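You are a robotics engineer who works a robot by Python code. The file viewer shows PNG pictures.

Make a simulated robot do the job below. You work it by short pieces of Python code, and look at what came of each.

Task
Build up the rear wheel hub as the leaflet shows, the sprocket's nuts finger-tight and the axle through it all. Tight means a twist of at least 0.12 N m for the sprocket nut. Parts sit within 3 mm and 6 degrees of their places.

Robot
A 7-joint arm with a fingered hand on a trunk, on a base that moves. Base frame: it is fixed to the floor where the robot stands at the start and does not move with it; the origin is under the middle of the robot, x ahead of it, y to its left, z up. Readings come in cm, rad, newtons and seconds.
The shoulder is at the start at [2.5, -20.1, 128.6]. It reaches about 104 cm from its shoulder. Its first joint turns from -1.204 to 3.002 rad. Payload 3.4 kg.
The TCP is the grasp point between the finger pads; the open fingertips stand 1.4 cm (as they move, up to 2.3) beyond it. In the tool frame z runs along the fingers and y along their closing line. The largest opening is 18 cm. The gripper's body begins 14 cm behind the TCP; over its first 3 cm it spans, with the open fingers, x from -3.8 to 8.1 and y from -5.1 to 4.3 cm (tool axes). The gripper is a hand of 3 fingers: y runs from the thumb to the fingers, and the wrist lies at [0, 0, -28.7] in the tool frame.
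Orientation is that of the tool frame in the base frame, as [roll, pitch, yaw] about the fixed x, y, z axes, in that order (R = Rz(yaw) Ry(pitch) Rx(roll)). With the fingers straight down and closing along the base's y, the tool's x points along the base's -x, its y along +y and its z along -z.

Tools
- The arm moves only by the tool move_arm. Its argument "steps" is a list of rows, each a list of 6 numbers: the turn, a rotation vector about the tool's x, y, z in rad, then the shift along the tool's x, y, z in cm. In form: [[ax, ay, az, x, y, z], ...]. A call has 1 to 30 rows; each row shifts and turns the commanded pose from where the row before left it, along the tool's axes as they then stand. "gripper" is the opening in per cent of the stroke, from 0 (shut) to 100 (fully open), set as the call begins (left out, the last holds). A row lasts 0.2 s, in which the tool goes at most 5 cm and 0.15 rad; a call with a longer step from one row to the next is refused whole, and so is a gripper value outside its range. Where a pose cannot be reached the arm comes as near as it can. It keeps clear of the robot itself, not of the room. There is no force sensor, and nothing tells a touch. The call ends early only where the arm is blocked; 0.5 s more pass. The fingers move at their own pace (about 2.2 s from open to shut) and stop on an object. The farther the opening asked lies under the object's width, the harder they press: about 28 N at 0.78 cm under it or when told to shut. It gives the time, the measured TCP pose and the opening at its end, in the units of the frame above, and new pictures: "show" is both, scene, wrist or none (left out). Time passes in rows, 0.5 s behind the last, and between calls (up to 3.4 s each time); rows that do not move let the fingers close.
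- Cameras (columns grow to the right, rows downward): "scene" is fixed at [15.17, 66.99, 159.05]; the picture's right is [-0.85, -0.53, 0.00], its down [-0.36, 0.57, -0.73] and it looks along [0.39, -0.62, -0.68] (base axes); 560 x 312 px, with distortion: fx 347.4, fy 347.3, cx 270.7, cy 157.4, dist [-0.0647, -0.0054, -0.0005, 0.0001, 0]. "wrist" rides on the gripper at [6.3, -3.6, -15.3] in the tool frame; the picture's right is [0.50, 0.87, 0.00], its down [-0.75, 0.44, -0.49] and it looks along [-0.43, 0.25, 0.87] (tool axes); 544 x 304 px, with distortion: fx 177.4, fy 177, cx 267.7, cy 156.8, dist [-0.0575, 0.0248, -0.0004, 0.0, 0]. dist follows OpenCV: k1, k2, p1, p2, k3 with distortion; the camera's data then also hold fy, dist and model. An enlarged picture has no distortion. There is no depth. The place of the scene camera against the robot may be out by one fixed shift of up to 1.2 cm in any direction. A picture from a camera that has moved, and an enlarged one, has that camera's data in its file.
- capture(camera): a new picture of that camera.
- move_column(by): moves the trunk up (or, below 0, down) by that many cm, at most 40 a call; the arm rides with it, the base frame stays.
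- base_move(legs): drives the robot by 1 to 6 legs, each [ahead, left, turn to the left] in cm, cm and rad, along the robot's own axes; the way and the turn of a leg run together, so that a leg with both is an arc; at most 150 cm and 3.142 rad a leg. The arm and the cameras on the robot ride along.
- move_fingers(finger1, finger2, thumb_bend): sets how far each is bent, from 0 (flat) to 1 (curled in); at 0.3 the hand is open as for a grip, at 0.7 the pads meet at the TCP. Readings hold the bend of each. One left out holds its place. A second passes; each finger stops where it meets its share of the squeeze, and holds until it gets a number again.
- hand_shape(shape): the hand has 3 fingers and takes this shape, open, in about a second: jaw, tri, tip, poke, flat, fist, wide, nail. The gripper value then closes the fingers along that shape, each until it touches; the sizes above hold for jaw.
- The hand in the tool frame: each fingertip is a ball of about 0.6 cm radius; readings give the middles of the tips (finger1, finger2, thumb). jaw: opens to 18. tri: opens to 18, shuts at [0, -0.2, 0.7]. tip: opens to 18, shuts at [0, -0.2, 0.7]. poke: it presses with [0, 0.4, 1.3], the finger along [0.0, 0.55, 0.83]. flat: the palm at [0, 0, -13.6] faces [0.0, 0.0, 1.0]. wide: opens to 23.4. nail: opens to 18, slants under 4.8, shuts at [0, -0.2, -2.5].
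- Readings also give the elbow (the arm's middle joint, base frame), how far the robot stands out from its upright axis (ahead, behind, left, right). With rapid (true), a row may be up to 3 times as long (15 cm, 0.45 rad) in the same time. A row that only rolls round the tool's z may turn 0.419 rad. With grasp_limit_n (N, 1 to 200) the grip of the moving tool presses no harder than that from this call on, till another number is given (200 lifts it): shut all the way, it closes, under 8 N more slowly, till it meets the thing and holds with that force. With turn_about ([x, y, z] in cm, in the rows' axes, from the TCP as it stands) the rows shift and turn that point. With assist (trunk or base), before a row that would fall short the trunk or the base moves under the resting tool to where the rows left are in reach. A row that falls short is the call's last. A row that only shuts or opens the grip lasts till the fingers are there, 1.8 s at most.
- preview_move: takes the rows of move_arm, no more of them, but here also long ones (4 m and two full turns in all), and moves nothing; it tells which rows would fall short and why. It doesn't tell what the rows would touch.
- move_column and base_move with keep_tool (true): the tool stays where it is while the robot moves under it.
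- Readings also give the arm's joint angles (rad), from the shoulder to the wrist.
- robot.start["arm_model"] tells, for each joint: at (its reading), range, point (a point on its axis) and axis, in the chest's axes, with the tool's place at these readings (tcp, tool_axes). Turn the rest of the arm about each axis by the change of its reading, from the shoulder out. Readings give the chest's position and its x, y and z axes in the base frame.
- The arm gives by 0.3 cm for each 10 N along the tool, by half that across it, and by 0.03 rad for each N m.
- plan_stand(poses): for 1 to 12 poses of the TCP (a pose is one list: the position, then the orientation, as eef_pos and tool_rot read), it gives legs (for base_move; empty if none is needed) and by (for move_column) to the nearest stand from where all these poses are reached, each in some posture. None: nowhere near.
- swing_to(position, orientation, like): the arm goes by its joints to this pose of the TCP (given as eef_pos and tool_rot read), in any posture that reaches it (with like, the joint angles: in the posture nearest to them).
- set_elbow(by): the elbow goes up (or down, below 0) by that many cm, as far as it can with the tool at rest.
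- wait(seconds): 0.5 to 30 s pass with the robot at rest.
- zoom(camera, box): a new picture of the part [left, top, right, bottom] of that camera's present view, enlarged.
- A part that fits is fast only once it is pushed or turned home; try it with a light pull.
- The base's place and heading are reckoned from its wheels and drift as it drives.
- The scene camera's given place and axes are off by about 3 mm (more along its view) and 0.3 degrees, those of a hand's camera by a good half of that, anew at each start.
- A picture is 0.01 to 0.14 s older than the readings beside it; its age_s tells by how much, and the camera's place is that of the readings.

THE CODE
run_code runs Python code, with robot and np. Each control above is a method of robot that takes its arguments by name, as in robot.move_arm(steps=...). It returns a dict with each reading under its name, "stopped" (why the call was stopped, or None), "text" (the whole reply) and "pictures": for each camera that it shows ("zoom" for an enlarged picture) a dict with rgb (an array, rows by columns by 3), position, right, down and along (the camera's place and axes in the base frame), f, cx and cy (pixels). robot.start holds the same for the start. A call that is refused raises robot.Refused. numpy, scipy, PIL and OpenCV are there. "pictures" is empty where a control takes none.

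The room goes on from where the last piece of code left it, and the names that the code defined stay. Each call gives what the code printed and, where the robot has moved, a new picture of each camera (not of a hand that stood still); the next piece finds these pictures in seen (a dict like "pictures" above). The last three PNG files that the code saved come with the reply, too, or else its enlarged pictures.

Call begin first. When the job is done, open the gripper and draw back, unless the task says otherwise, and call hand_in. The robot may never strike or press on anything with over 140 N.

Request:
begin()

```text
The code runs in /workdir/runs/start0.
t: 0.0
eef_pos: [33.99, -57.07, 106.88]
tool_rot: [-3.141, -0.002, -3.141]
width: 17.99
shape: jaw
bend: [0.3, 0.3, 0.3]
fingertips: [[8.34, 4.75, 0.7], [-8.27, 4.8, 0.68], [-0.03, -9.62, 0.68]]
joint angles: [1.258, 1.798, -1.084, 2.1, 1.71, -1.677, -1.244]
elbow: [-2.84, -58.24, 132.0]
trunk travel left (down, up): [-39.2, 15.0]
robot x, y, heading: [-0.21, -0.05, -0.003]
stands out: [43.3, 25.8, 23.7, 67.5]
chest position: [0.75, -0.76, 128.58]
chest axes: [[0.9998, 0.0001, -0.0185], [0.0, 1.0, 0.0064], [0.0185, -0.0064, 0.9998]]
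at 0 s; pictures: scene, wrist
```

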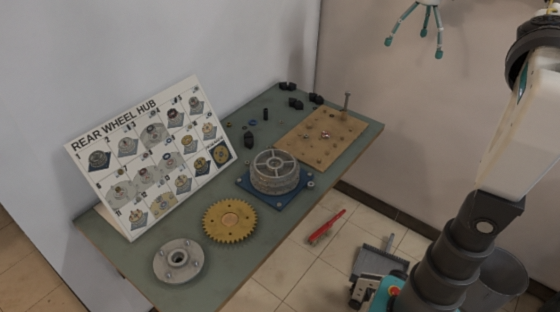

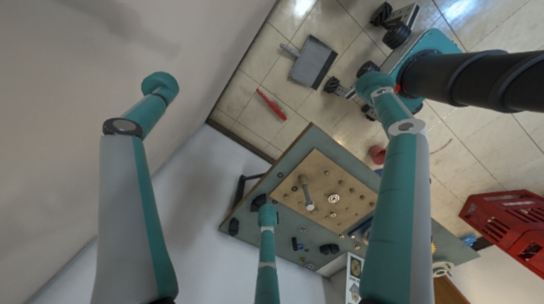

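```python
from PIL import Image
print(robot.start.keys())
print(robot.start['arm_model'])
def save(p,name,s=1):
    im=Image.fromarray(np.asarray(p['rgb']).astype('uint8'))
    if s!=1: im=im.resize((int(im.width*s),int(im.height*s)),Image.LANCZOS)
    im.save(name)
r=robot.zoom(camera='scene',box=[55,65,245,250]); p=r['pictures']['zoom']; print(p['rgb'].shape,{k:v for k,v in p.items() if k!='rgb'}); save(p,'a.png')
r=robot.zoom(camera='scene',box=[205,70,395,215]); p=r['pictures']['zoom']; save(p,'b.png')
r=robot.zoom(camera='scene',box=[140,140,330,295]); p=r['pictures']['zoom']; save(p,'c.png')
```

```text
dict_keys(['stopped', 'text', 't', 'eef_pos', 'tool_rot', 'width', 'shape', 'bend', 'fingertips', 'joint angles', 'elbow', 'trunk travel left (down, up)', 'robot x, y, heading', 'stands out', 'chest position', 'chest axes', 'pictures', 'arm_model'])
{'at': [1.25803, 1.79804, -1.08472, 2.09928, 1.71095, -1.67709, -1.24512], 'range': [[-1.15192, 2.96706], [-0.40143, 2.56563], [-2.56563, 2.56563], [0.03491, 2.51327], [-2.86234, 2.86234], [-2.00713, 2.00713], [-3.00197, 3.00197]], 'point': [[1.86, -11.78, 0.13], [1.86, -19.28, 0.18], [-0.61, -30.52, 1.05], [-3.3, -57.38, 3.66], [8.35, -56.77, 5.52], [33.17, -55.33, 8.51], [33.27, -55.4, 3.01]], 'axis': [[-0.0001, -1.0, 0.0064], [-0.3067, -0.006, -0.9518], [-0.2146, -0.9738, 0.0753], [-0.162, 0.1116, 0.9805], [0.94, 0.3199, 0.1189], [0.3201, -0.9472, 0.0182], [0.0181, -0.0131, -0.9997]], 'slides': [False, False, False, False, False, False, False], 'tcp': [33.69, -55.7, -20.2], 'tool_axes': [[-0.9998, -0.0005, -0.0181], [-0.0002, 0.9999, -0.0131], [0.0181, -0.0131, -0.9997]]}
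(312, 560, 3) {'position': array([ 15.17,  66.99, 159.05]), 'right': array([-0.8463, -0.5328,  0.    ]), 'down': array([-0.3619,  0.5749, -0.7338]), 'along': array([ 0.391 , -0.621 , -0.6793]), 'f': 566.2, 'cx': 482.7, 'cy': 155.4, 'age_s': 0.073}
at 0 s; pictures: a.png, b.png, c.png
```

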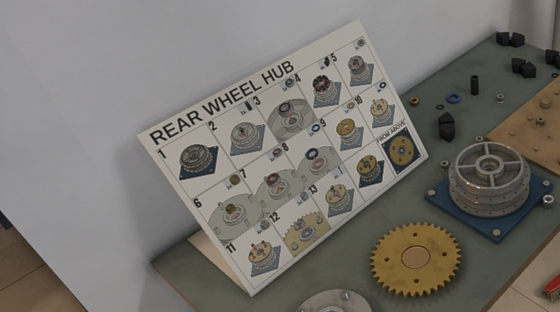

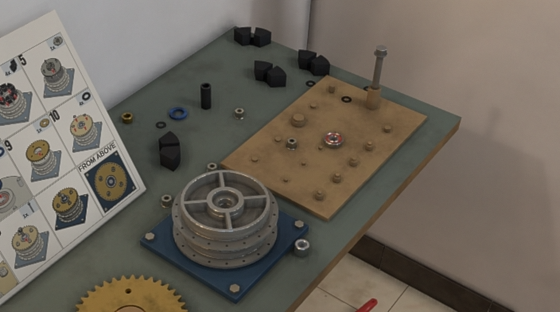

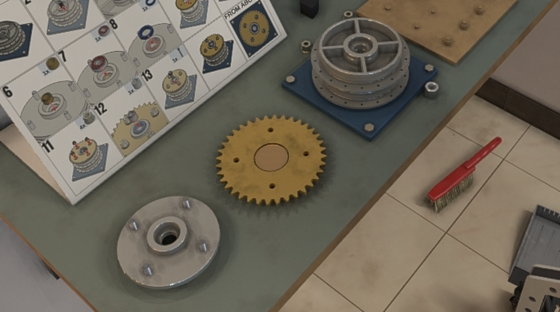

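```python
def Z(box,name,cam='scene',s=2):
    r=robot.zoom(camera=cam,box=box); p=r['pictures']['zoom']; save(p,name,s); return p
def mosaic(boxes,name,cam='scene',cols=2,s=1.5):
    ims=[]
    ps=[]
    for b in boxes:
        p=robot.zoom(camera=cam,box=b)['pictures']['zoom']; ps.append(p)
        im=Image.fromarray(p['rgb'].astype('uint8')); ims.append(im.resize((int(im.width*s),int(im.height*s)),Image.LANCZOS))
    w,h=ims[0].size
    rows=(len(ims)+cols-1)//cols
    M=Image.new('RGB',(w*cols,h*rows))
    for i,im in enumerate(ims): M.paste(im,((i%cols)*w,(i//cols)*h))
    M.save(name); return ps
Z([70,128,160,178],'a.png');Z([130,85,220,135],'b.png');Z([90,160,180,210],'c.png')
```

```text
at 0 s; pictures: a.png, b.png, c.png
```

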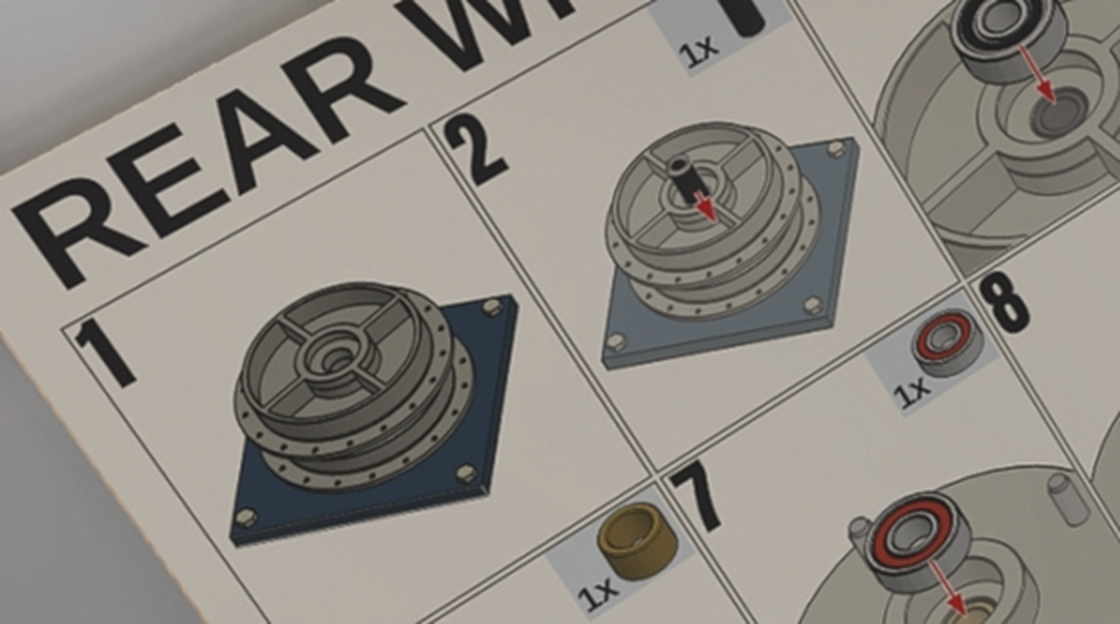

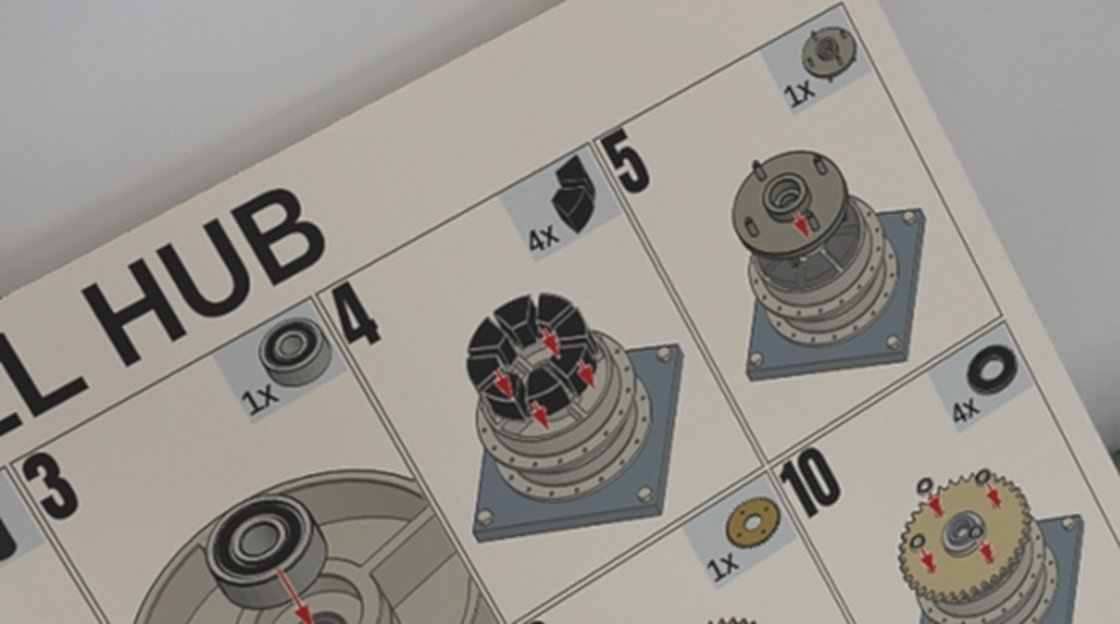

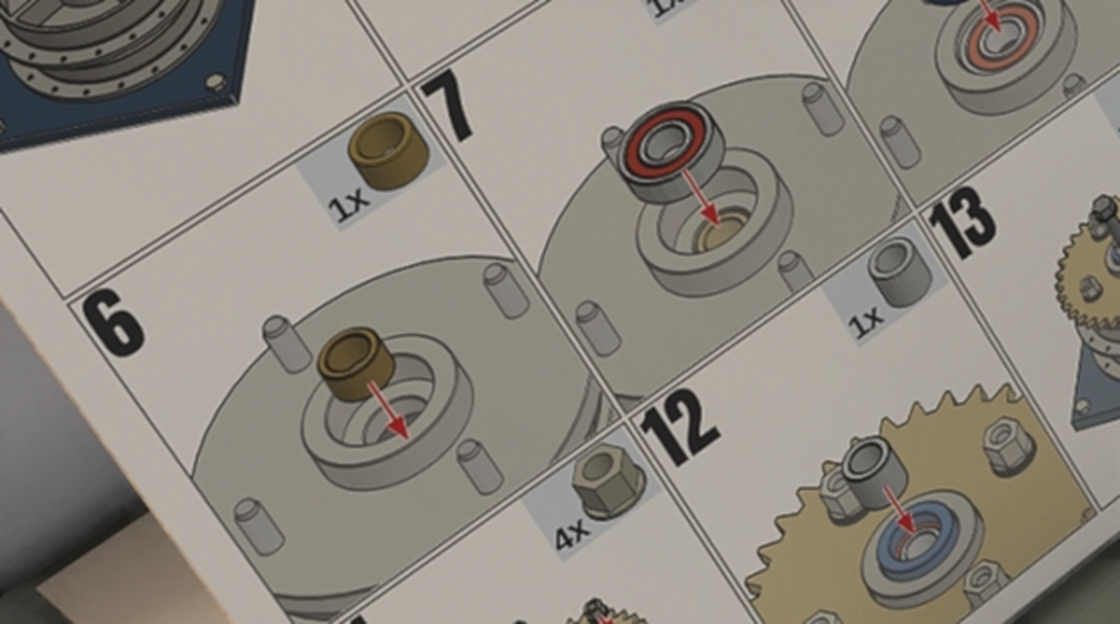

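```python
Z([145,115,235,165],'a.png');Z([105,190,195,240],'b.png');Z([155,145,245,195],'c.png')
```

```text
at 0 s; pictures: a.png, b.png, c.png
```

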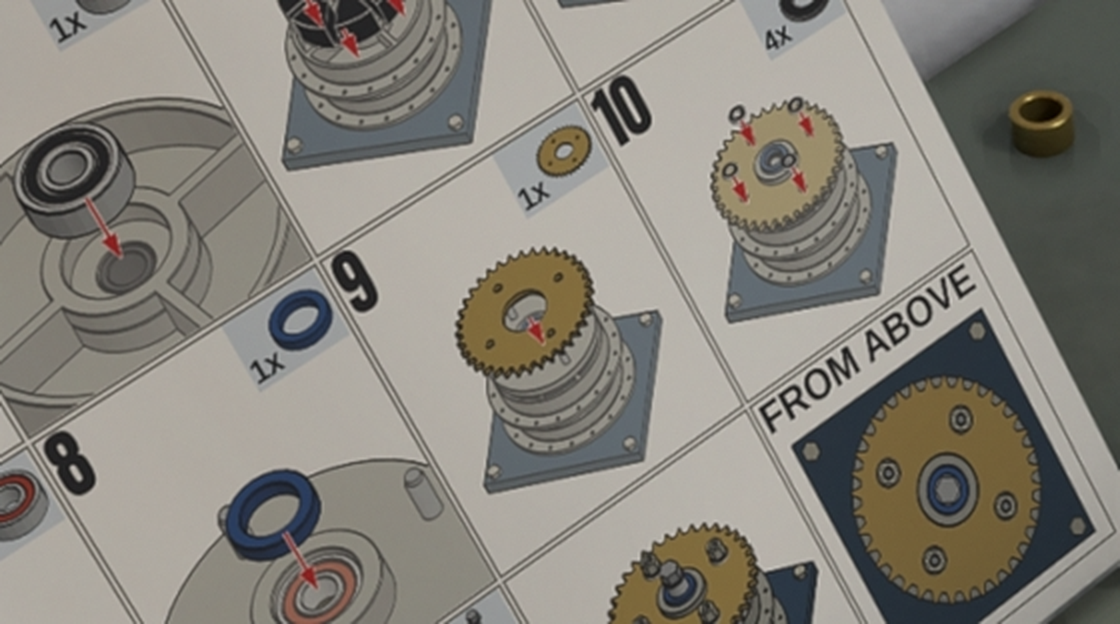

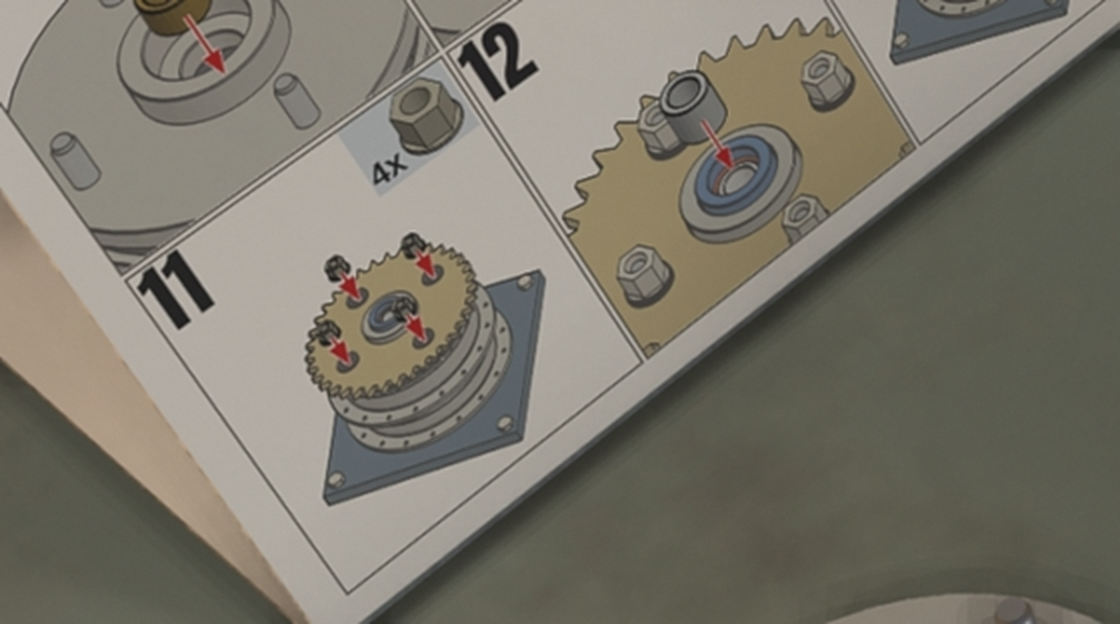

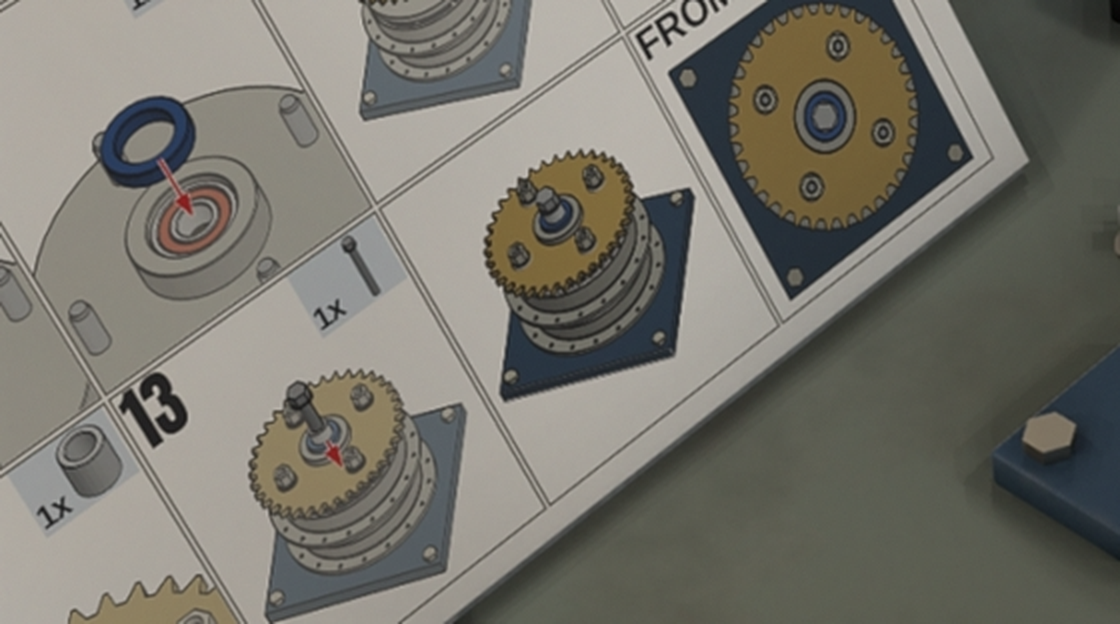

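```python
Z([215,100,305,150],'a.png');Z([270,75,360,125],'b.png');Z([275,115,365,165],'c.png')
```

```text
at 0 s; pictures: a.png, b.png, c.png
```

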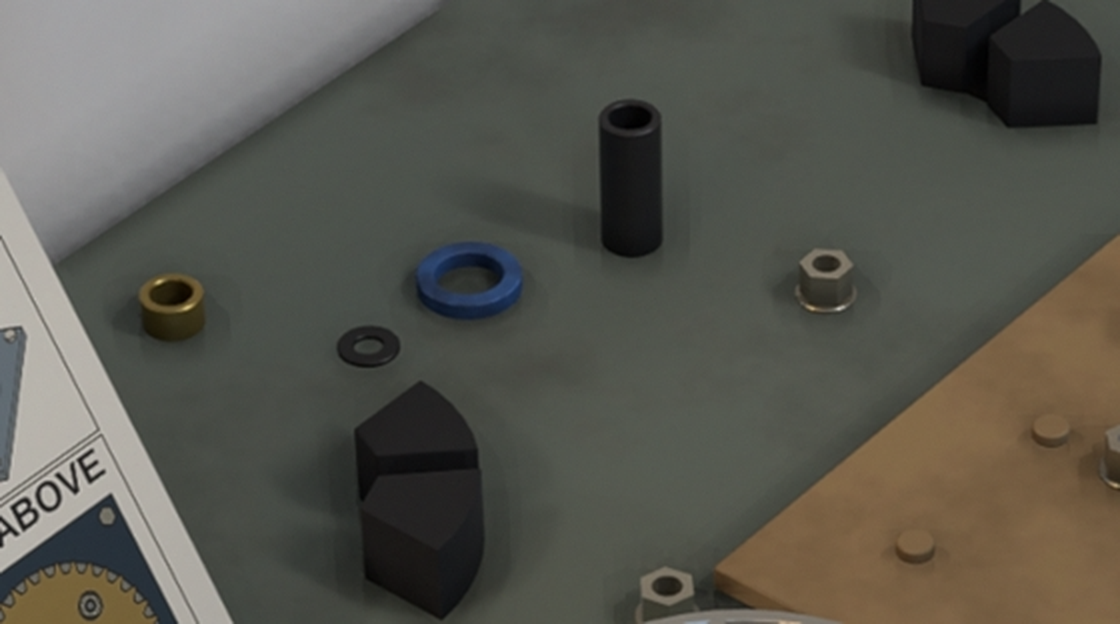

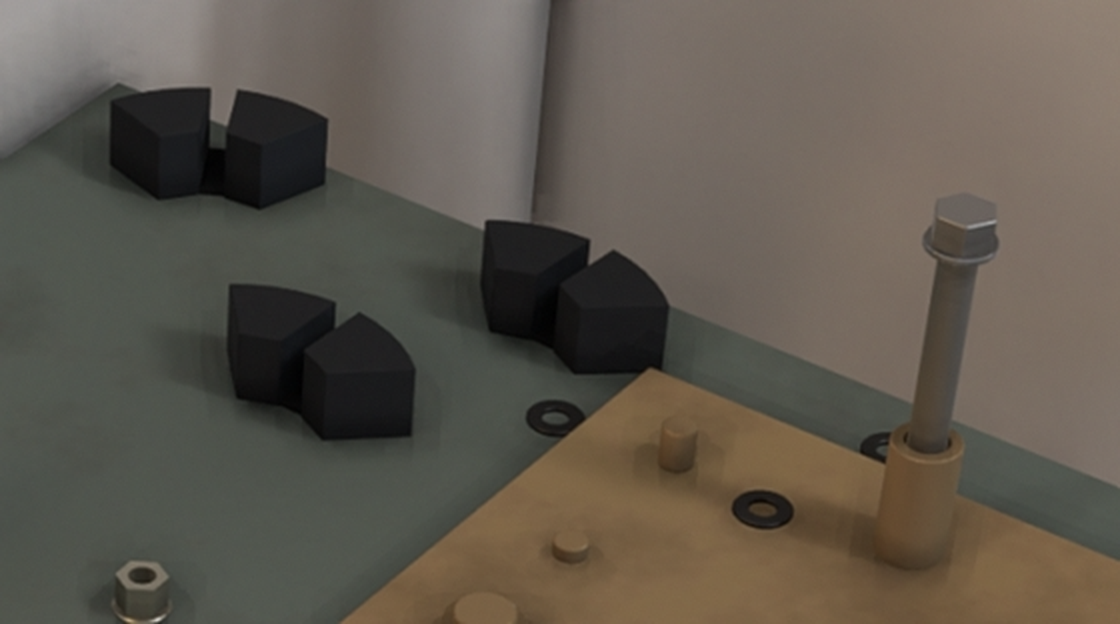

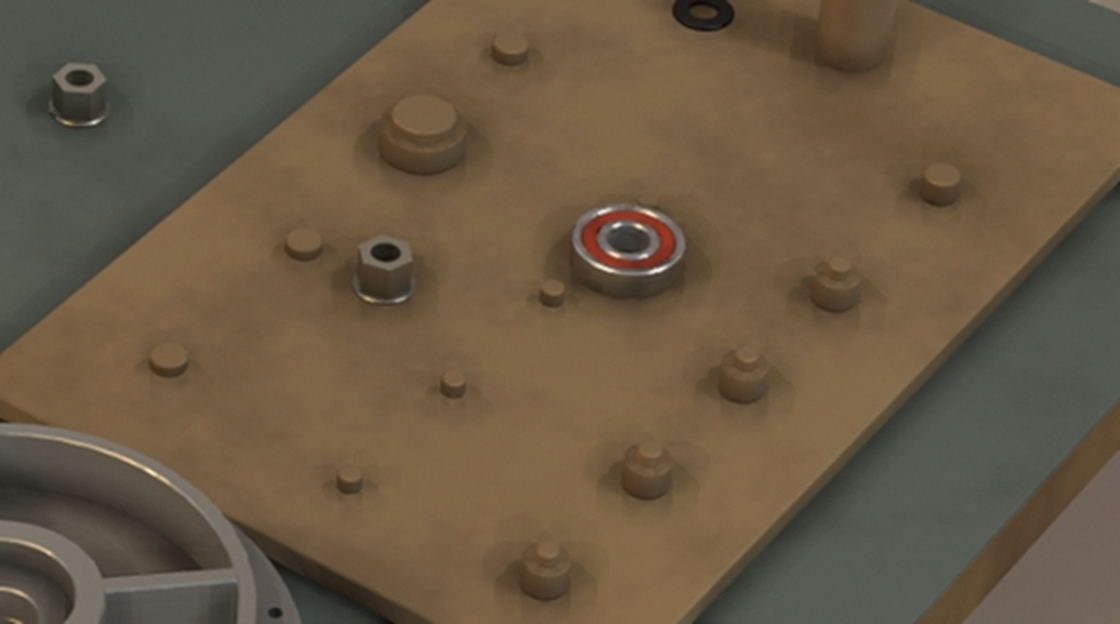

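```python
Z([228,142,328,198],'a.png');Z([180,192,280,248],'b.png');Z([130,232,230,288],'c.png')
```

```text
at 0 s; pictures: a.png, b.png, c.png
```

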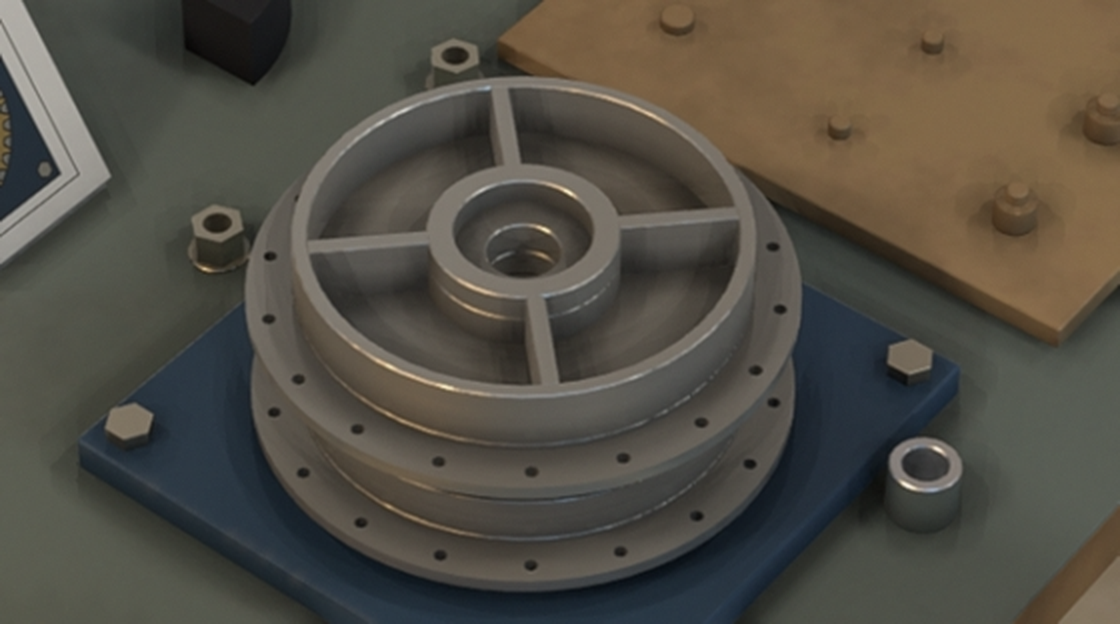

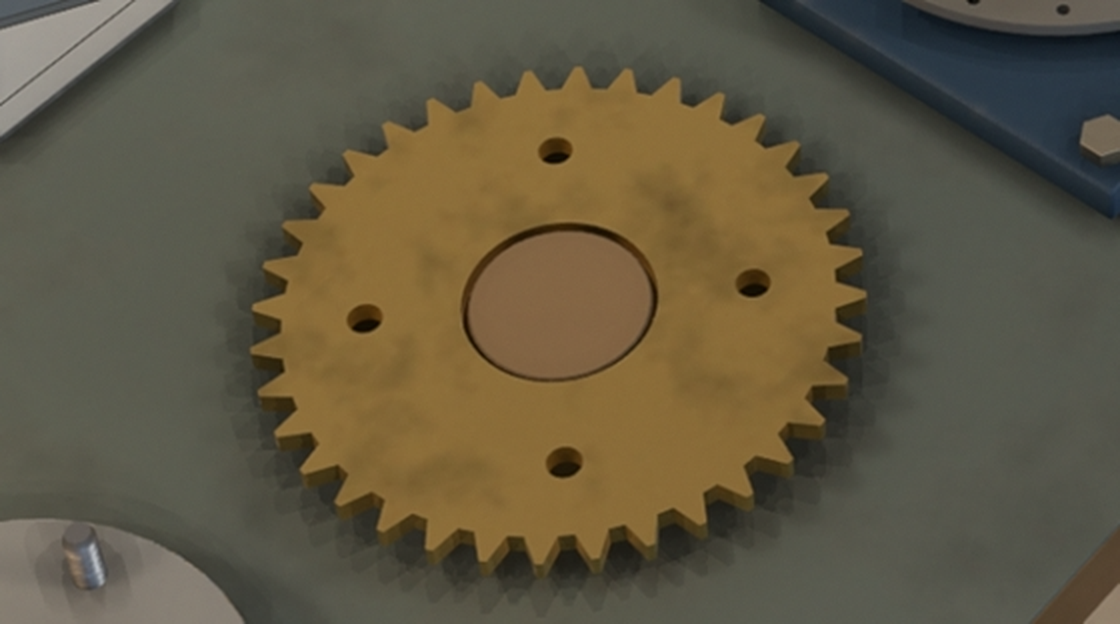

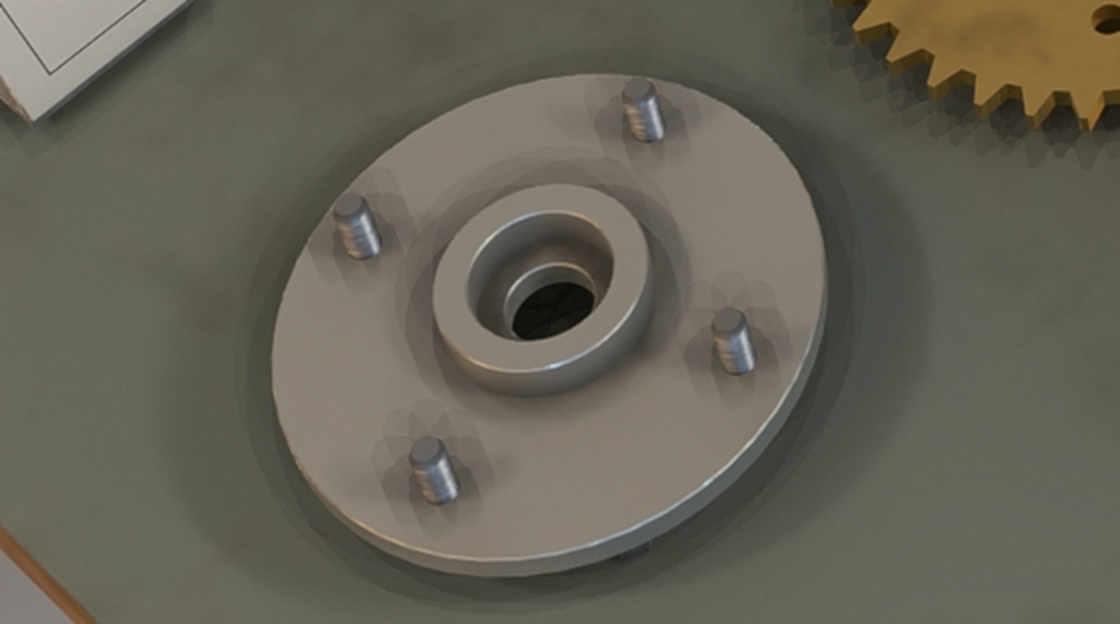

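```python
import cv2, time
from scipy.spatial.transform import Rotation as Rot
np.set_printoptions(precision=3,suppress=True,linewidth=160)
print({k:v for k,v in robot.start['pictures']['wrist'].items() if k!='rgb'})
print({k:v for k,v in robot.start['pictures']['scene'].items() if k!='rgb'})
pw=Z([215,140,395,280],'a.png','wrist')
print({k:v for k,v in pw.items() if k!='rgb'})
pw2=Z([330,180,510,300],'b.png','wrist')
psc=Z([205,70,395,215],'c.png')
print({k:v for k,v in psc.items() if k!='rgb'})
```

```text
{'position': array([ 27.76, -60.64, 122.14]), 'right': array([-0.5  ,  0.866,  0.002]), 'down': array([0.754, 0.435, 0.491]), 'along': array([ 0.425,  0.247, -0.871]), 'f': 177.4, 'cx': 267.7, 'cy': 156.8, 'fy': 177.0, 'dist': array([-0.058,  0.025, -0.   ,  0.   ,  0.   ]), 'model': 'radial', 'age_s': 0.088}
{'position': array([ 15.17,  66.99, 159.05]), 'right': array([-0.846, -0.533,  0.   ]), 'down': array([-0.362,  0.575, -0.734]), 'along': array([ 0.391, -0.621, -0.679]), 'f': 347.4, 'cx': 270.7, 'cy': 157.4, 'fy': 347.3, 'dist': array([-0.065, -0.005, -0.001,  0.   ,  0.   ]), 'model': 'radial', 'age_s': 0.073}
{'position': array([ 27.76, -60.64, 122.14]), 'right': array([-0.5  ,  0.866,  0.002]), 'down': array([0.754, 0.435, 0.491]), 'along': array([ 0.425,  0.247, -0.871]), 'f': 375.6, 'cx': 189.7, 'cy': 36.3, 'age_s': 0.088}
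{'position': array([ 15.17,  66.99, 159.05]), 'right': array([-0.846, -0.533,  0.   ]), 'down': array([-0.362,  0.575, -0.734]), 'along': array([ 0.391, -0.621, -0.679]), 'f': 737.9, 'cx': 216.5, 'cy': 187.9, 'age_s': 0.073}
at 0 s; pictures: a.png, b.png, c.png
```

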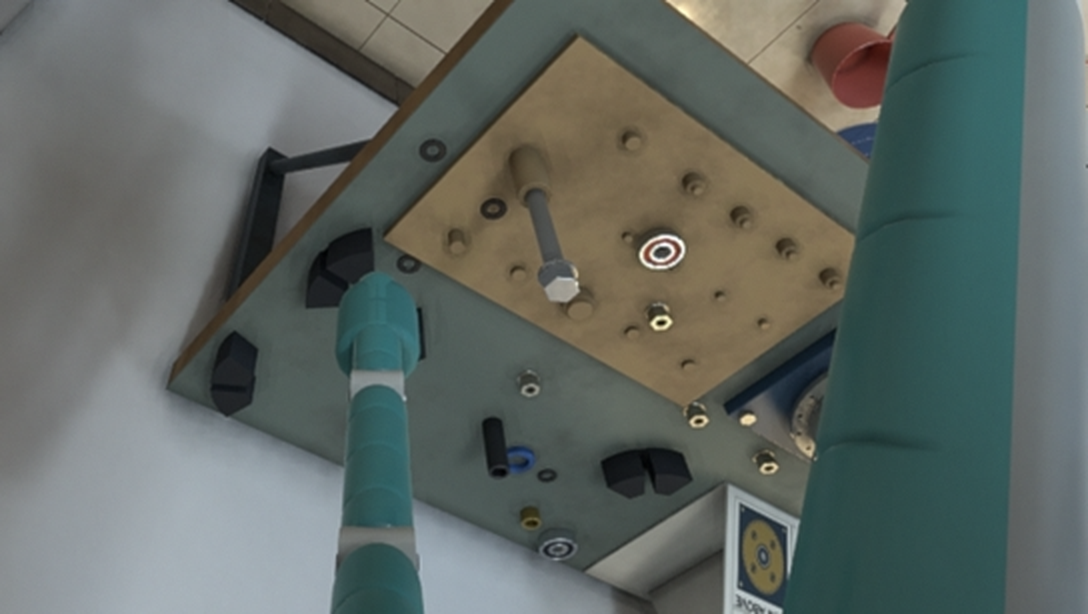

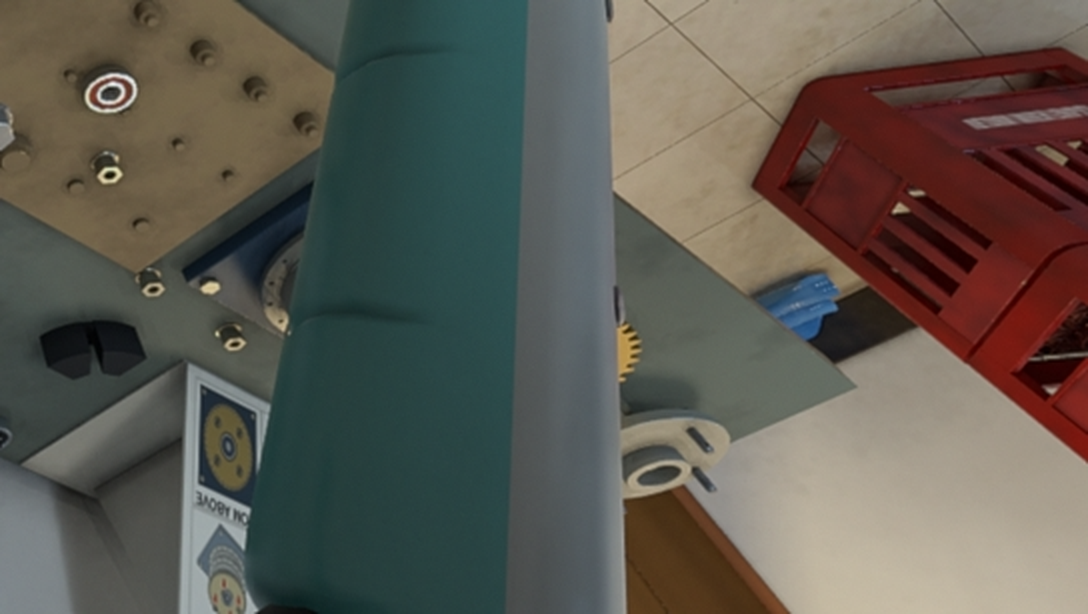

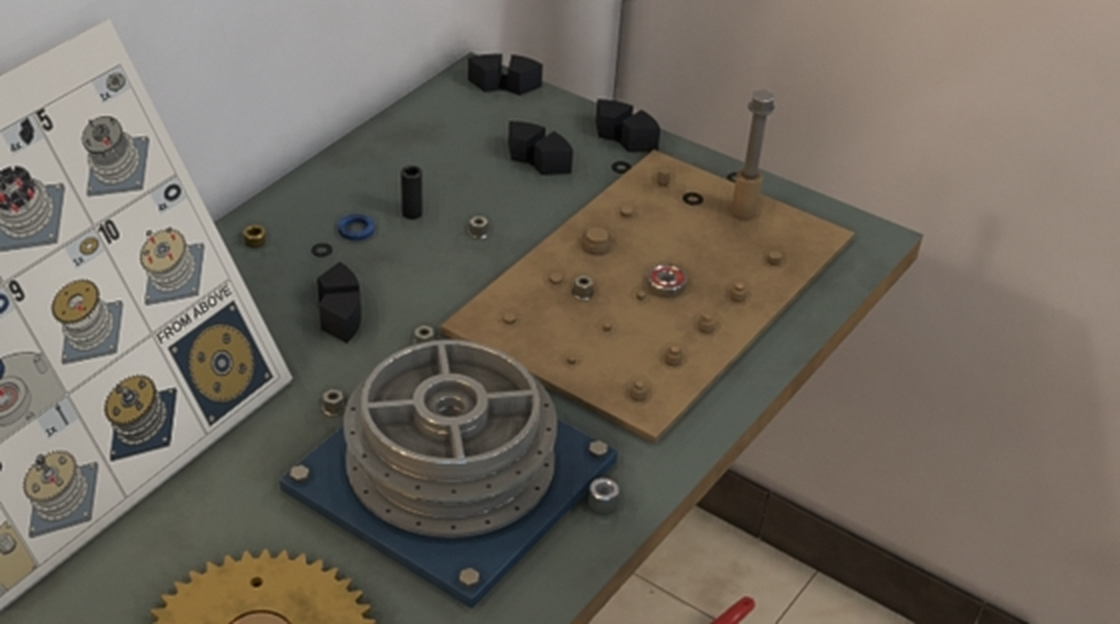

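```python
def ray(p,u,v,s=1):
    # pixel in picture upscaled by s
    if s!=1: u=(u+0.5)/s-0.5; v=(v+0.5)/s-0.5
    f=p['f']; fy=p.get('fy',f)
    x=(u-p['cx'])/f; y=(v-p['cy'])/fy
    if 'dist' in p and p['dist'] is not None:
        q=cv2.undistortPointsIter(np.array([[[x,y]]],float),np.eye(3),np.array(p['dist'],float),None,None,(3,50,1e-10))[0,0]; x,y=q
    d=np.array(p['right'])*x+np.array(p['down'])*y+np.array(p['along'])
    return np.array(p['position'],float), d/np.linalg.norm(d)
def proj(p,X,s=1):
    X=np.atleast_2d(np.array(X,float))-np.array(p['position'])
    c=np.stack([X@np.array(p['right']),X@np.array(p['down']),X@np.array(p['along'])],1)
    x=c[:,0]/c[:,2]; y=c[:,1]/c[:,2]
    if 'dist' in p and p['dist'] is not None:
        k1,k2,p1,p2,k3=p['dist']; r2=x*x+y*y; k=1+k1*r2+k2*r2**2+k3*r2**3
        x,y=x*k+2*p1*x*y+p2*(r2+2*x*x), y*k+p1*(r2+2*y*y)+2*p2*x*y
    u=x*p['f']+p['cx']; v=y*p.get('fy',p['f'])+p['cy']
    o=np.stack([(u+0.5)*s-0.5,(v+0.5)*s-0.5],1)
    return o if len(o)>1 else o[0]
def tri(rays):
    A=np.zeros((3,3));b=np.zeros(3)
    for o,d in rays:
        M=np.eye(3)-np.outer(d,d);A+=M;b+=M@o
    X=np.linalg.solve(A,b)
    return X,[round(float(np.linalg.norm(np.cross(X-o,d))),3) for o,d in rays]
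def onz(r,z):
    o,d=r; return o+d*(z-o[2])/d[2]
pairs={'washerA':((547,476),(321,250)),'washerB':((408,264),(621,168)),'washerC':((493,209),(692,199)),
'brass':((531,522),(254,231)),'tube':((498,472),(411,171)),'red':((662,252),(667,276)),'nut1':((530,390),(478,220)),'nut2':((660,322),(583,280)),
'nut3':((700,421),(424,331)),'nut4':((768,468),(333,396)),'axle':((562,290),(762,96)),'boardc1':((580,35),(854,233)),'boardc2':((385,238),(655,150)),'seal':((519,460),(356,224)),'tablec':((167,387),(470,52))}
for k,(a,b) in pairs.items():
    print(k,*tri([ray(pw,*a,2),ray(psc,*b,2)]))
```

```text
washerA [ 77.658 -13.849  79.922] [0.038, 0.038]
washerB [ 61.229 -38.702  80.118] [0.167, 0.167]
washerC [ 53.176 -36.64   80.944] [0.168, 0.168]
brass [ 83.29  -11.872  80.878] [0.057, 0.057]
tube [ 73.945 -22.635  84.404] [0.026, 0.026]
red [ 49.915 -24.48   81.777] [0.149, 0.149]
nut1 [ 67.458 -23.368  81.179] [0.015, 0.015]
nut2 [ 55.424 -20.084  81.926] [0.074, 0.074]
nut3 [63.574 -8.428 81.087] [0.021, 0.021]
nut4 [65.59   1.509 80.911] [0.082, 0.082]
axle [ 48.592 -37.239  92.82 ] [0.123, 0.123]
boardc1 [ 39.203 -39.664  80.85 ] [0.23, 0.23]
boardc2 [ 59.317 -41.846  80.95 ] [0.11, 0.11]
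seal [ 76.63  -17.904  80.415] [0.108, 0.108]
tablec [ 83.715 -49.015  79.971] [0.066, 0.066]
at 0 s; pictures: none, as the robot has not moved
```

```python
S0=robot.start['pictures']['scene']
for k,(uv,z) in {'tableNR':((384,124),80),'tableFR':((279,81),80),'tableFL':((72,222),80),'tableN_edge':((217,308),80),'tableL_edge':((158,311),80),'sprocket':((229.5,219),81),'carrier':((177,257),84),'leafL':((131,242),80),'leafR':((237,158),80)}.items():
    print(k,onz(ray(S0,*uv),z))
for k,(uv,z) in {'plate1':((280,480),81.2),'plate2':((617,449),81.2),'plate3':((472,598),81.2),'hub':((451,399),87),'collar':((603,489),82),'d1':((505,68),82.3),'d2':((627,118),82.3),'d3':((540,140),82.3),'d4':((340,290),82.3)}.items():
    print(k,onz(ray(psc,*uv,2),z))
print('blackb',onz(ray(pw,558,548,2),81), 'washerD',onz(ray(pw,432,150,2),80.1))
print('leaf top', tri([ray(S0,194,74),(np.array([0,0,0.]),np.array([0,0,1.]))]) if 0 else '')
for z in (95,100,105): print(z,onz(ray(S0,194,74),z),onz(ray(S0,64,145),z))
print(robot.start['text'])
```

```text
tableNR [ 34.4   -43.707  80.   ]
tableFR [ 84.007 -49.213  80.   ]
tableFL [94.14  47.862 80.   ]
tableN_edge [43.913 44.572 80.   ]
tableL_edge [54.886 52.569 80.   ]
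sprocket [56.349 23.112 81.   ]
carrier [58.649 40.992 84.   ]
leafL [74.585 43.016 80.   ]
leafR [70.054  0.982 80.   ]
plate1 [63.486 11.048 81.2  ]
plate2 [44.326 -4.71  81.2  ]
plate3 [46.186 12.903 81.2  ]
hub [54.336  2.464 87.   ]
collar [43.059  0.109 82.   ]
d1 [ 77.27  -44.911  82.3  ]
d2 [ 63.011 -43.283  82.3  ]
d3 [ 68.159 -35.675  82.3  ]
d4 [71.344 -7.887 82.3  ]
blackb [85.314 -7.183 81.   ] washerD [ 51.71 -42.62  80.1 ]
leaf top 
95 [100.24  -14.876  95.   ] [105.535  35.898  95.   ]
100 [ 93.599  -8.486 100.   ] [ 98.481  38.326 100.   ]
105 [ 86.958  -2.095 105.   ] [ 91.427  40.753 105.   ]
t: 0.0
eef_pos: [33.99, -57.07, 106.88]
tool_rot: [-3.141, -0.002, -3.141]
width: 17.99
shape: jaw
bend: [0.3, 0.3, 0.3]
fingertips: [[8.34, 4.75, 0.7], [-8.27, 4.8, 0.68], [-0.03, -9.62, 0.68]]
joint angles: [1.258, 1.798, -1.084, 2.1, 1.71, -1.677, -1.244]
elbow: [-2.84, -58.24, 132.0]
trunk travel left (down, up): [-39.2, 15.0]
robot x, y, heading: [-0.21, -0.05, -0.003]
stands out: [43.3, 25.8, 23.7, 67.5]
chest position: [0.75, -0.76, 128.58]
chest axes: [[0.9998, 0.0001, -0.0185], [0.0, 1.0, 0.0064], [0.0185, -0.0064, 0.9998]]
at 0 s; pictures: none, as the robot has not moved
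```

```python
pf=Z([280,180,560,312],'a.png')
save(robot.start['pictures']['wrist'],'b.png',2)
for k,uv in {'brushA':(345,210),'brushB':(308,242),'pan1':(363,245),'pan2':(409,262),'pan3':(352,275),'panH':(393,234),'wheel':(356,303),'bucket':(490,300),'wall1':(340,189),'wall2':(440,243)}.items():
    print(k,onz(ray(S0,*uv),0))
D=[np.pi,0,np.pi]
print(robot.plan_stand(poses=[[85.3,-7.2,81]+D,[54.3,2.5,100]+D,[77,-45,81]+D,[48.6,-37,105]+D,[43,0,81]+D])['text'])
print(robot.plan_stand(poses=[[58.6,41,84]+D,[54.3,2.5,100]+D,[56,23,81]+D])['text'])
```

```text
brushA [ 46.154 -63.306   0.   ]
brushB [ 54.257 -32.581   0.   ]
pan1 [ 28.379 -46.396   0.   ]
pan2 [  4.128 -49.191   0.   ]
pan3 [ 26.55  -27.016   0.   ]
panH [ 16.818 -61.744   0.   ]
wheel [ 19.246 -14.584   0.   ]
bucket [-36.363 -49.078   0.   ]
wall1 [ 55.364 -76.893   0.   ]
wall2 [ -7.16  -69.463   0.   ]
legs: [[15.0, 0.0, 0.0]]
by: -30.0
legs: [[22.5, 15.0, 0.0]]
by: 0.0
at 0 s; pictures: scene, wrist, a.png, b.png
```

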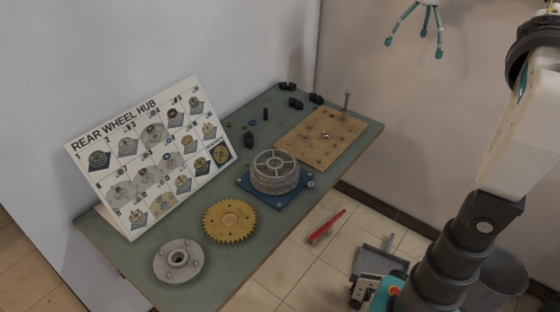

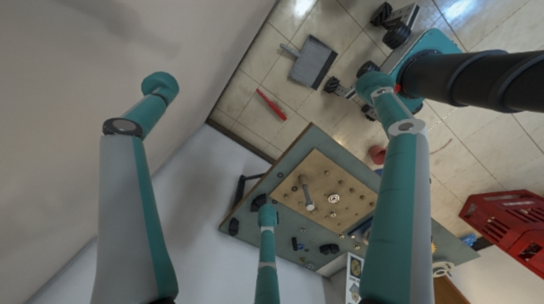

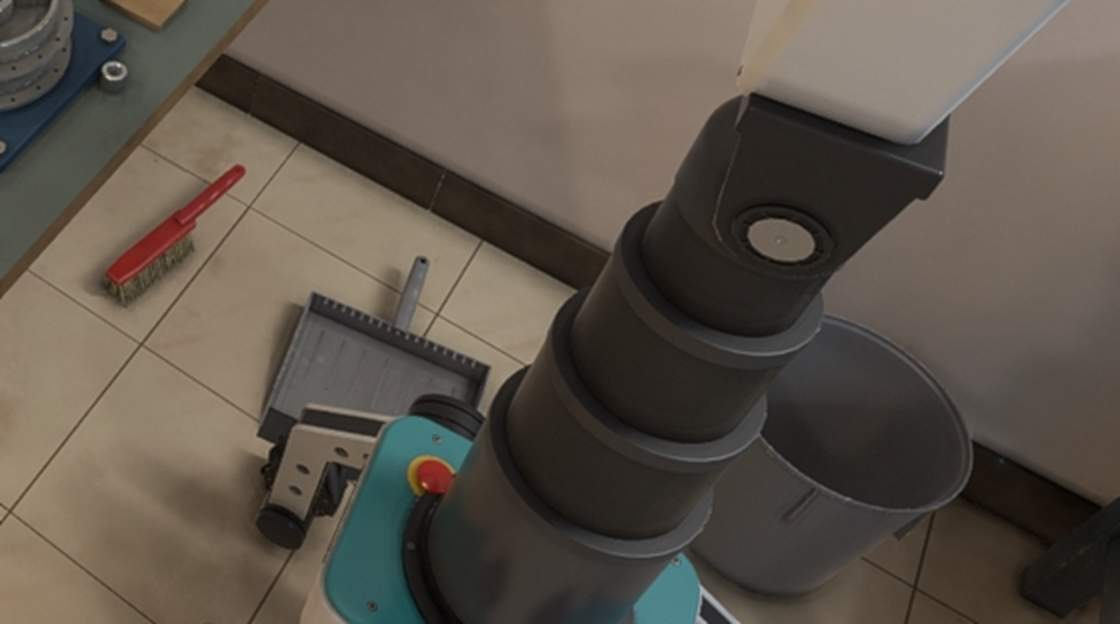

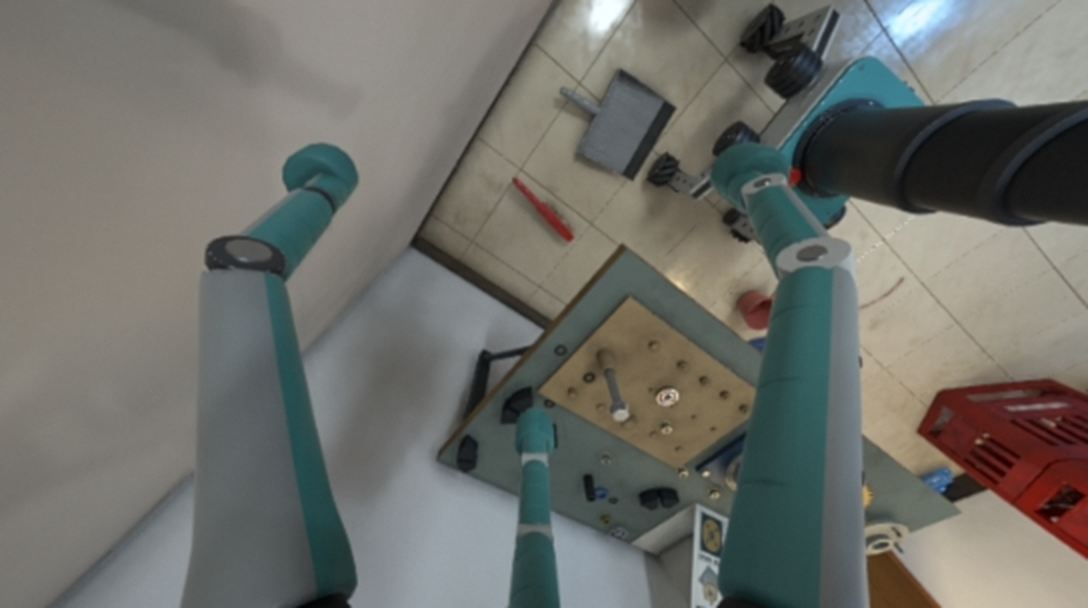

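```python
W0=robot.start['pictures']['wrist']
for k,uv in {'pot':(752,305),'pot2':(740,298),'blue':(752,343),'blue2':(935,482),'crate':(920,430),'crate2':(1050,382),'panA':(630,178),'panB':(674,105),'brushA':(572,238),'wallA':(413,243),'wallB':(555,3),'wallC':(545,322),'wheelFR':(655,172),'wheelFL':(730,222),'wheelRR':(750,32),'mark':(880,293)}.items():
    print(k,onz(ray(W0,*uv,2),0),onz(ray(W0,*uv,2),10))
Z([330,90,460,200],'a.png','wrist')
Z([400,150,544,280],'b.png','wrist')
```

```text
pot [40.869 46.318  0.   ] [39.796 37.561 10.   ]
pot2 [41.076 39.735  0.   ] [39.986 31.517 10.   ]
blue [53.863 60.295 -0.   ] [51.726 50.394 10.   ]
blue2 [ 69.361 223.636  -0.   ] [ 65.955 200.361  10.   ]
crate [ 48.739 176.369   0.   ] [ 47.022 156.964  10.   ]
crate2 [  2.56  191.519   0.   ] [  4.623 170.874  10.   ]
panA [ 27.46 -24.95   0.  ] [ 27.484 -27.872  10.   ]
panB [  3.665 -26.209   0.   ] [  5.637 -29.028  10.   ]
brushA [ 54.169 -30.421   0.   ] [ 52.007 -32.895  10.   ]
wallA [ 83.984 -78.692   0.   ] [ 79.38  -77.214  10.   ]
wallB [  1.218 -69.813   0.   ] [  3.391 -69.062  10.   ]
wallC [ 88.682 -21.008  -0.   ] [ 83.694 -24.253  10.   ]
wheelFR [ 21.775 -19.018   0.   ] [ 22.265 -22.426  10.   ]
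wheelFL [21.207 14.369  0.   ] [21.744  8.228 10.   ]
wheelRR [-20.94  -19.537   0.   ] [-16.953 -22.903  10.   ]
mark [11.058 87.176  0.   ] [12.426 75.074 10.   ]
at 0 s; pictures: a.png, b.png
```

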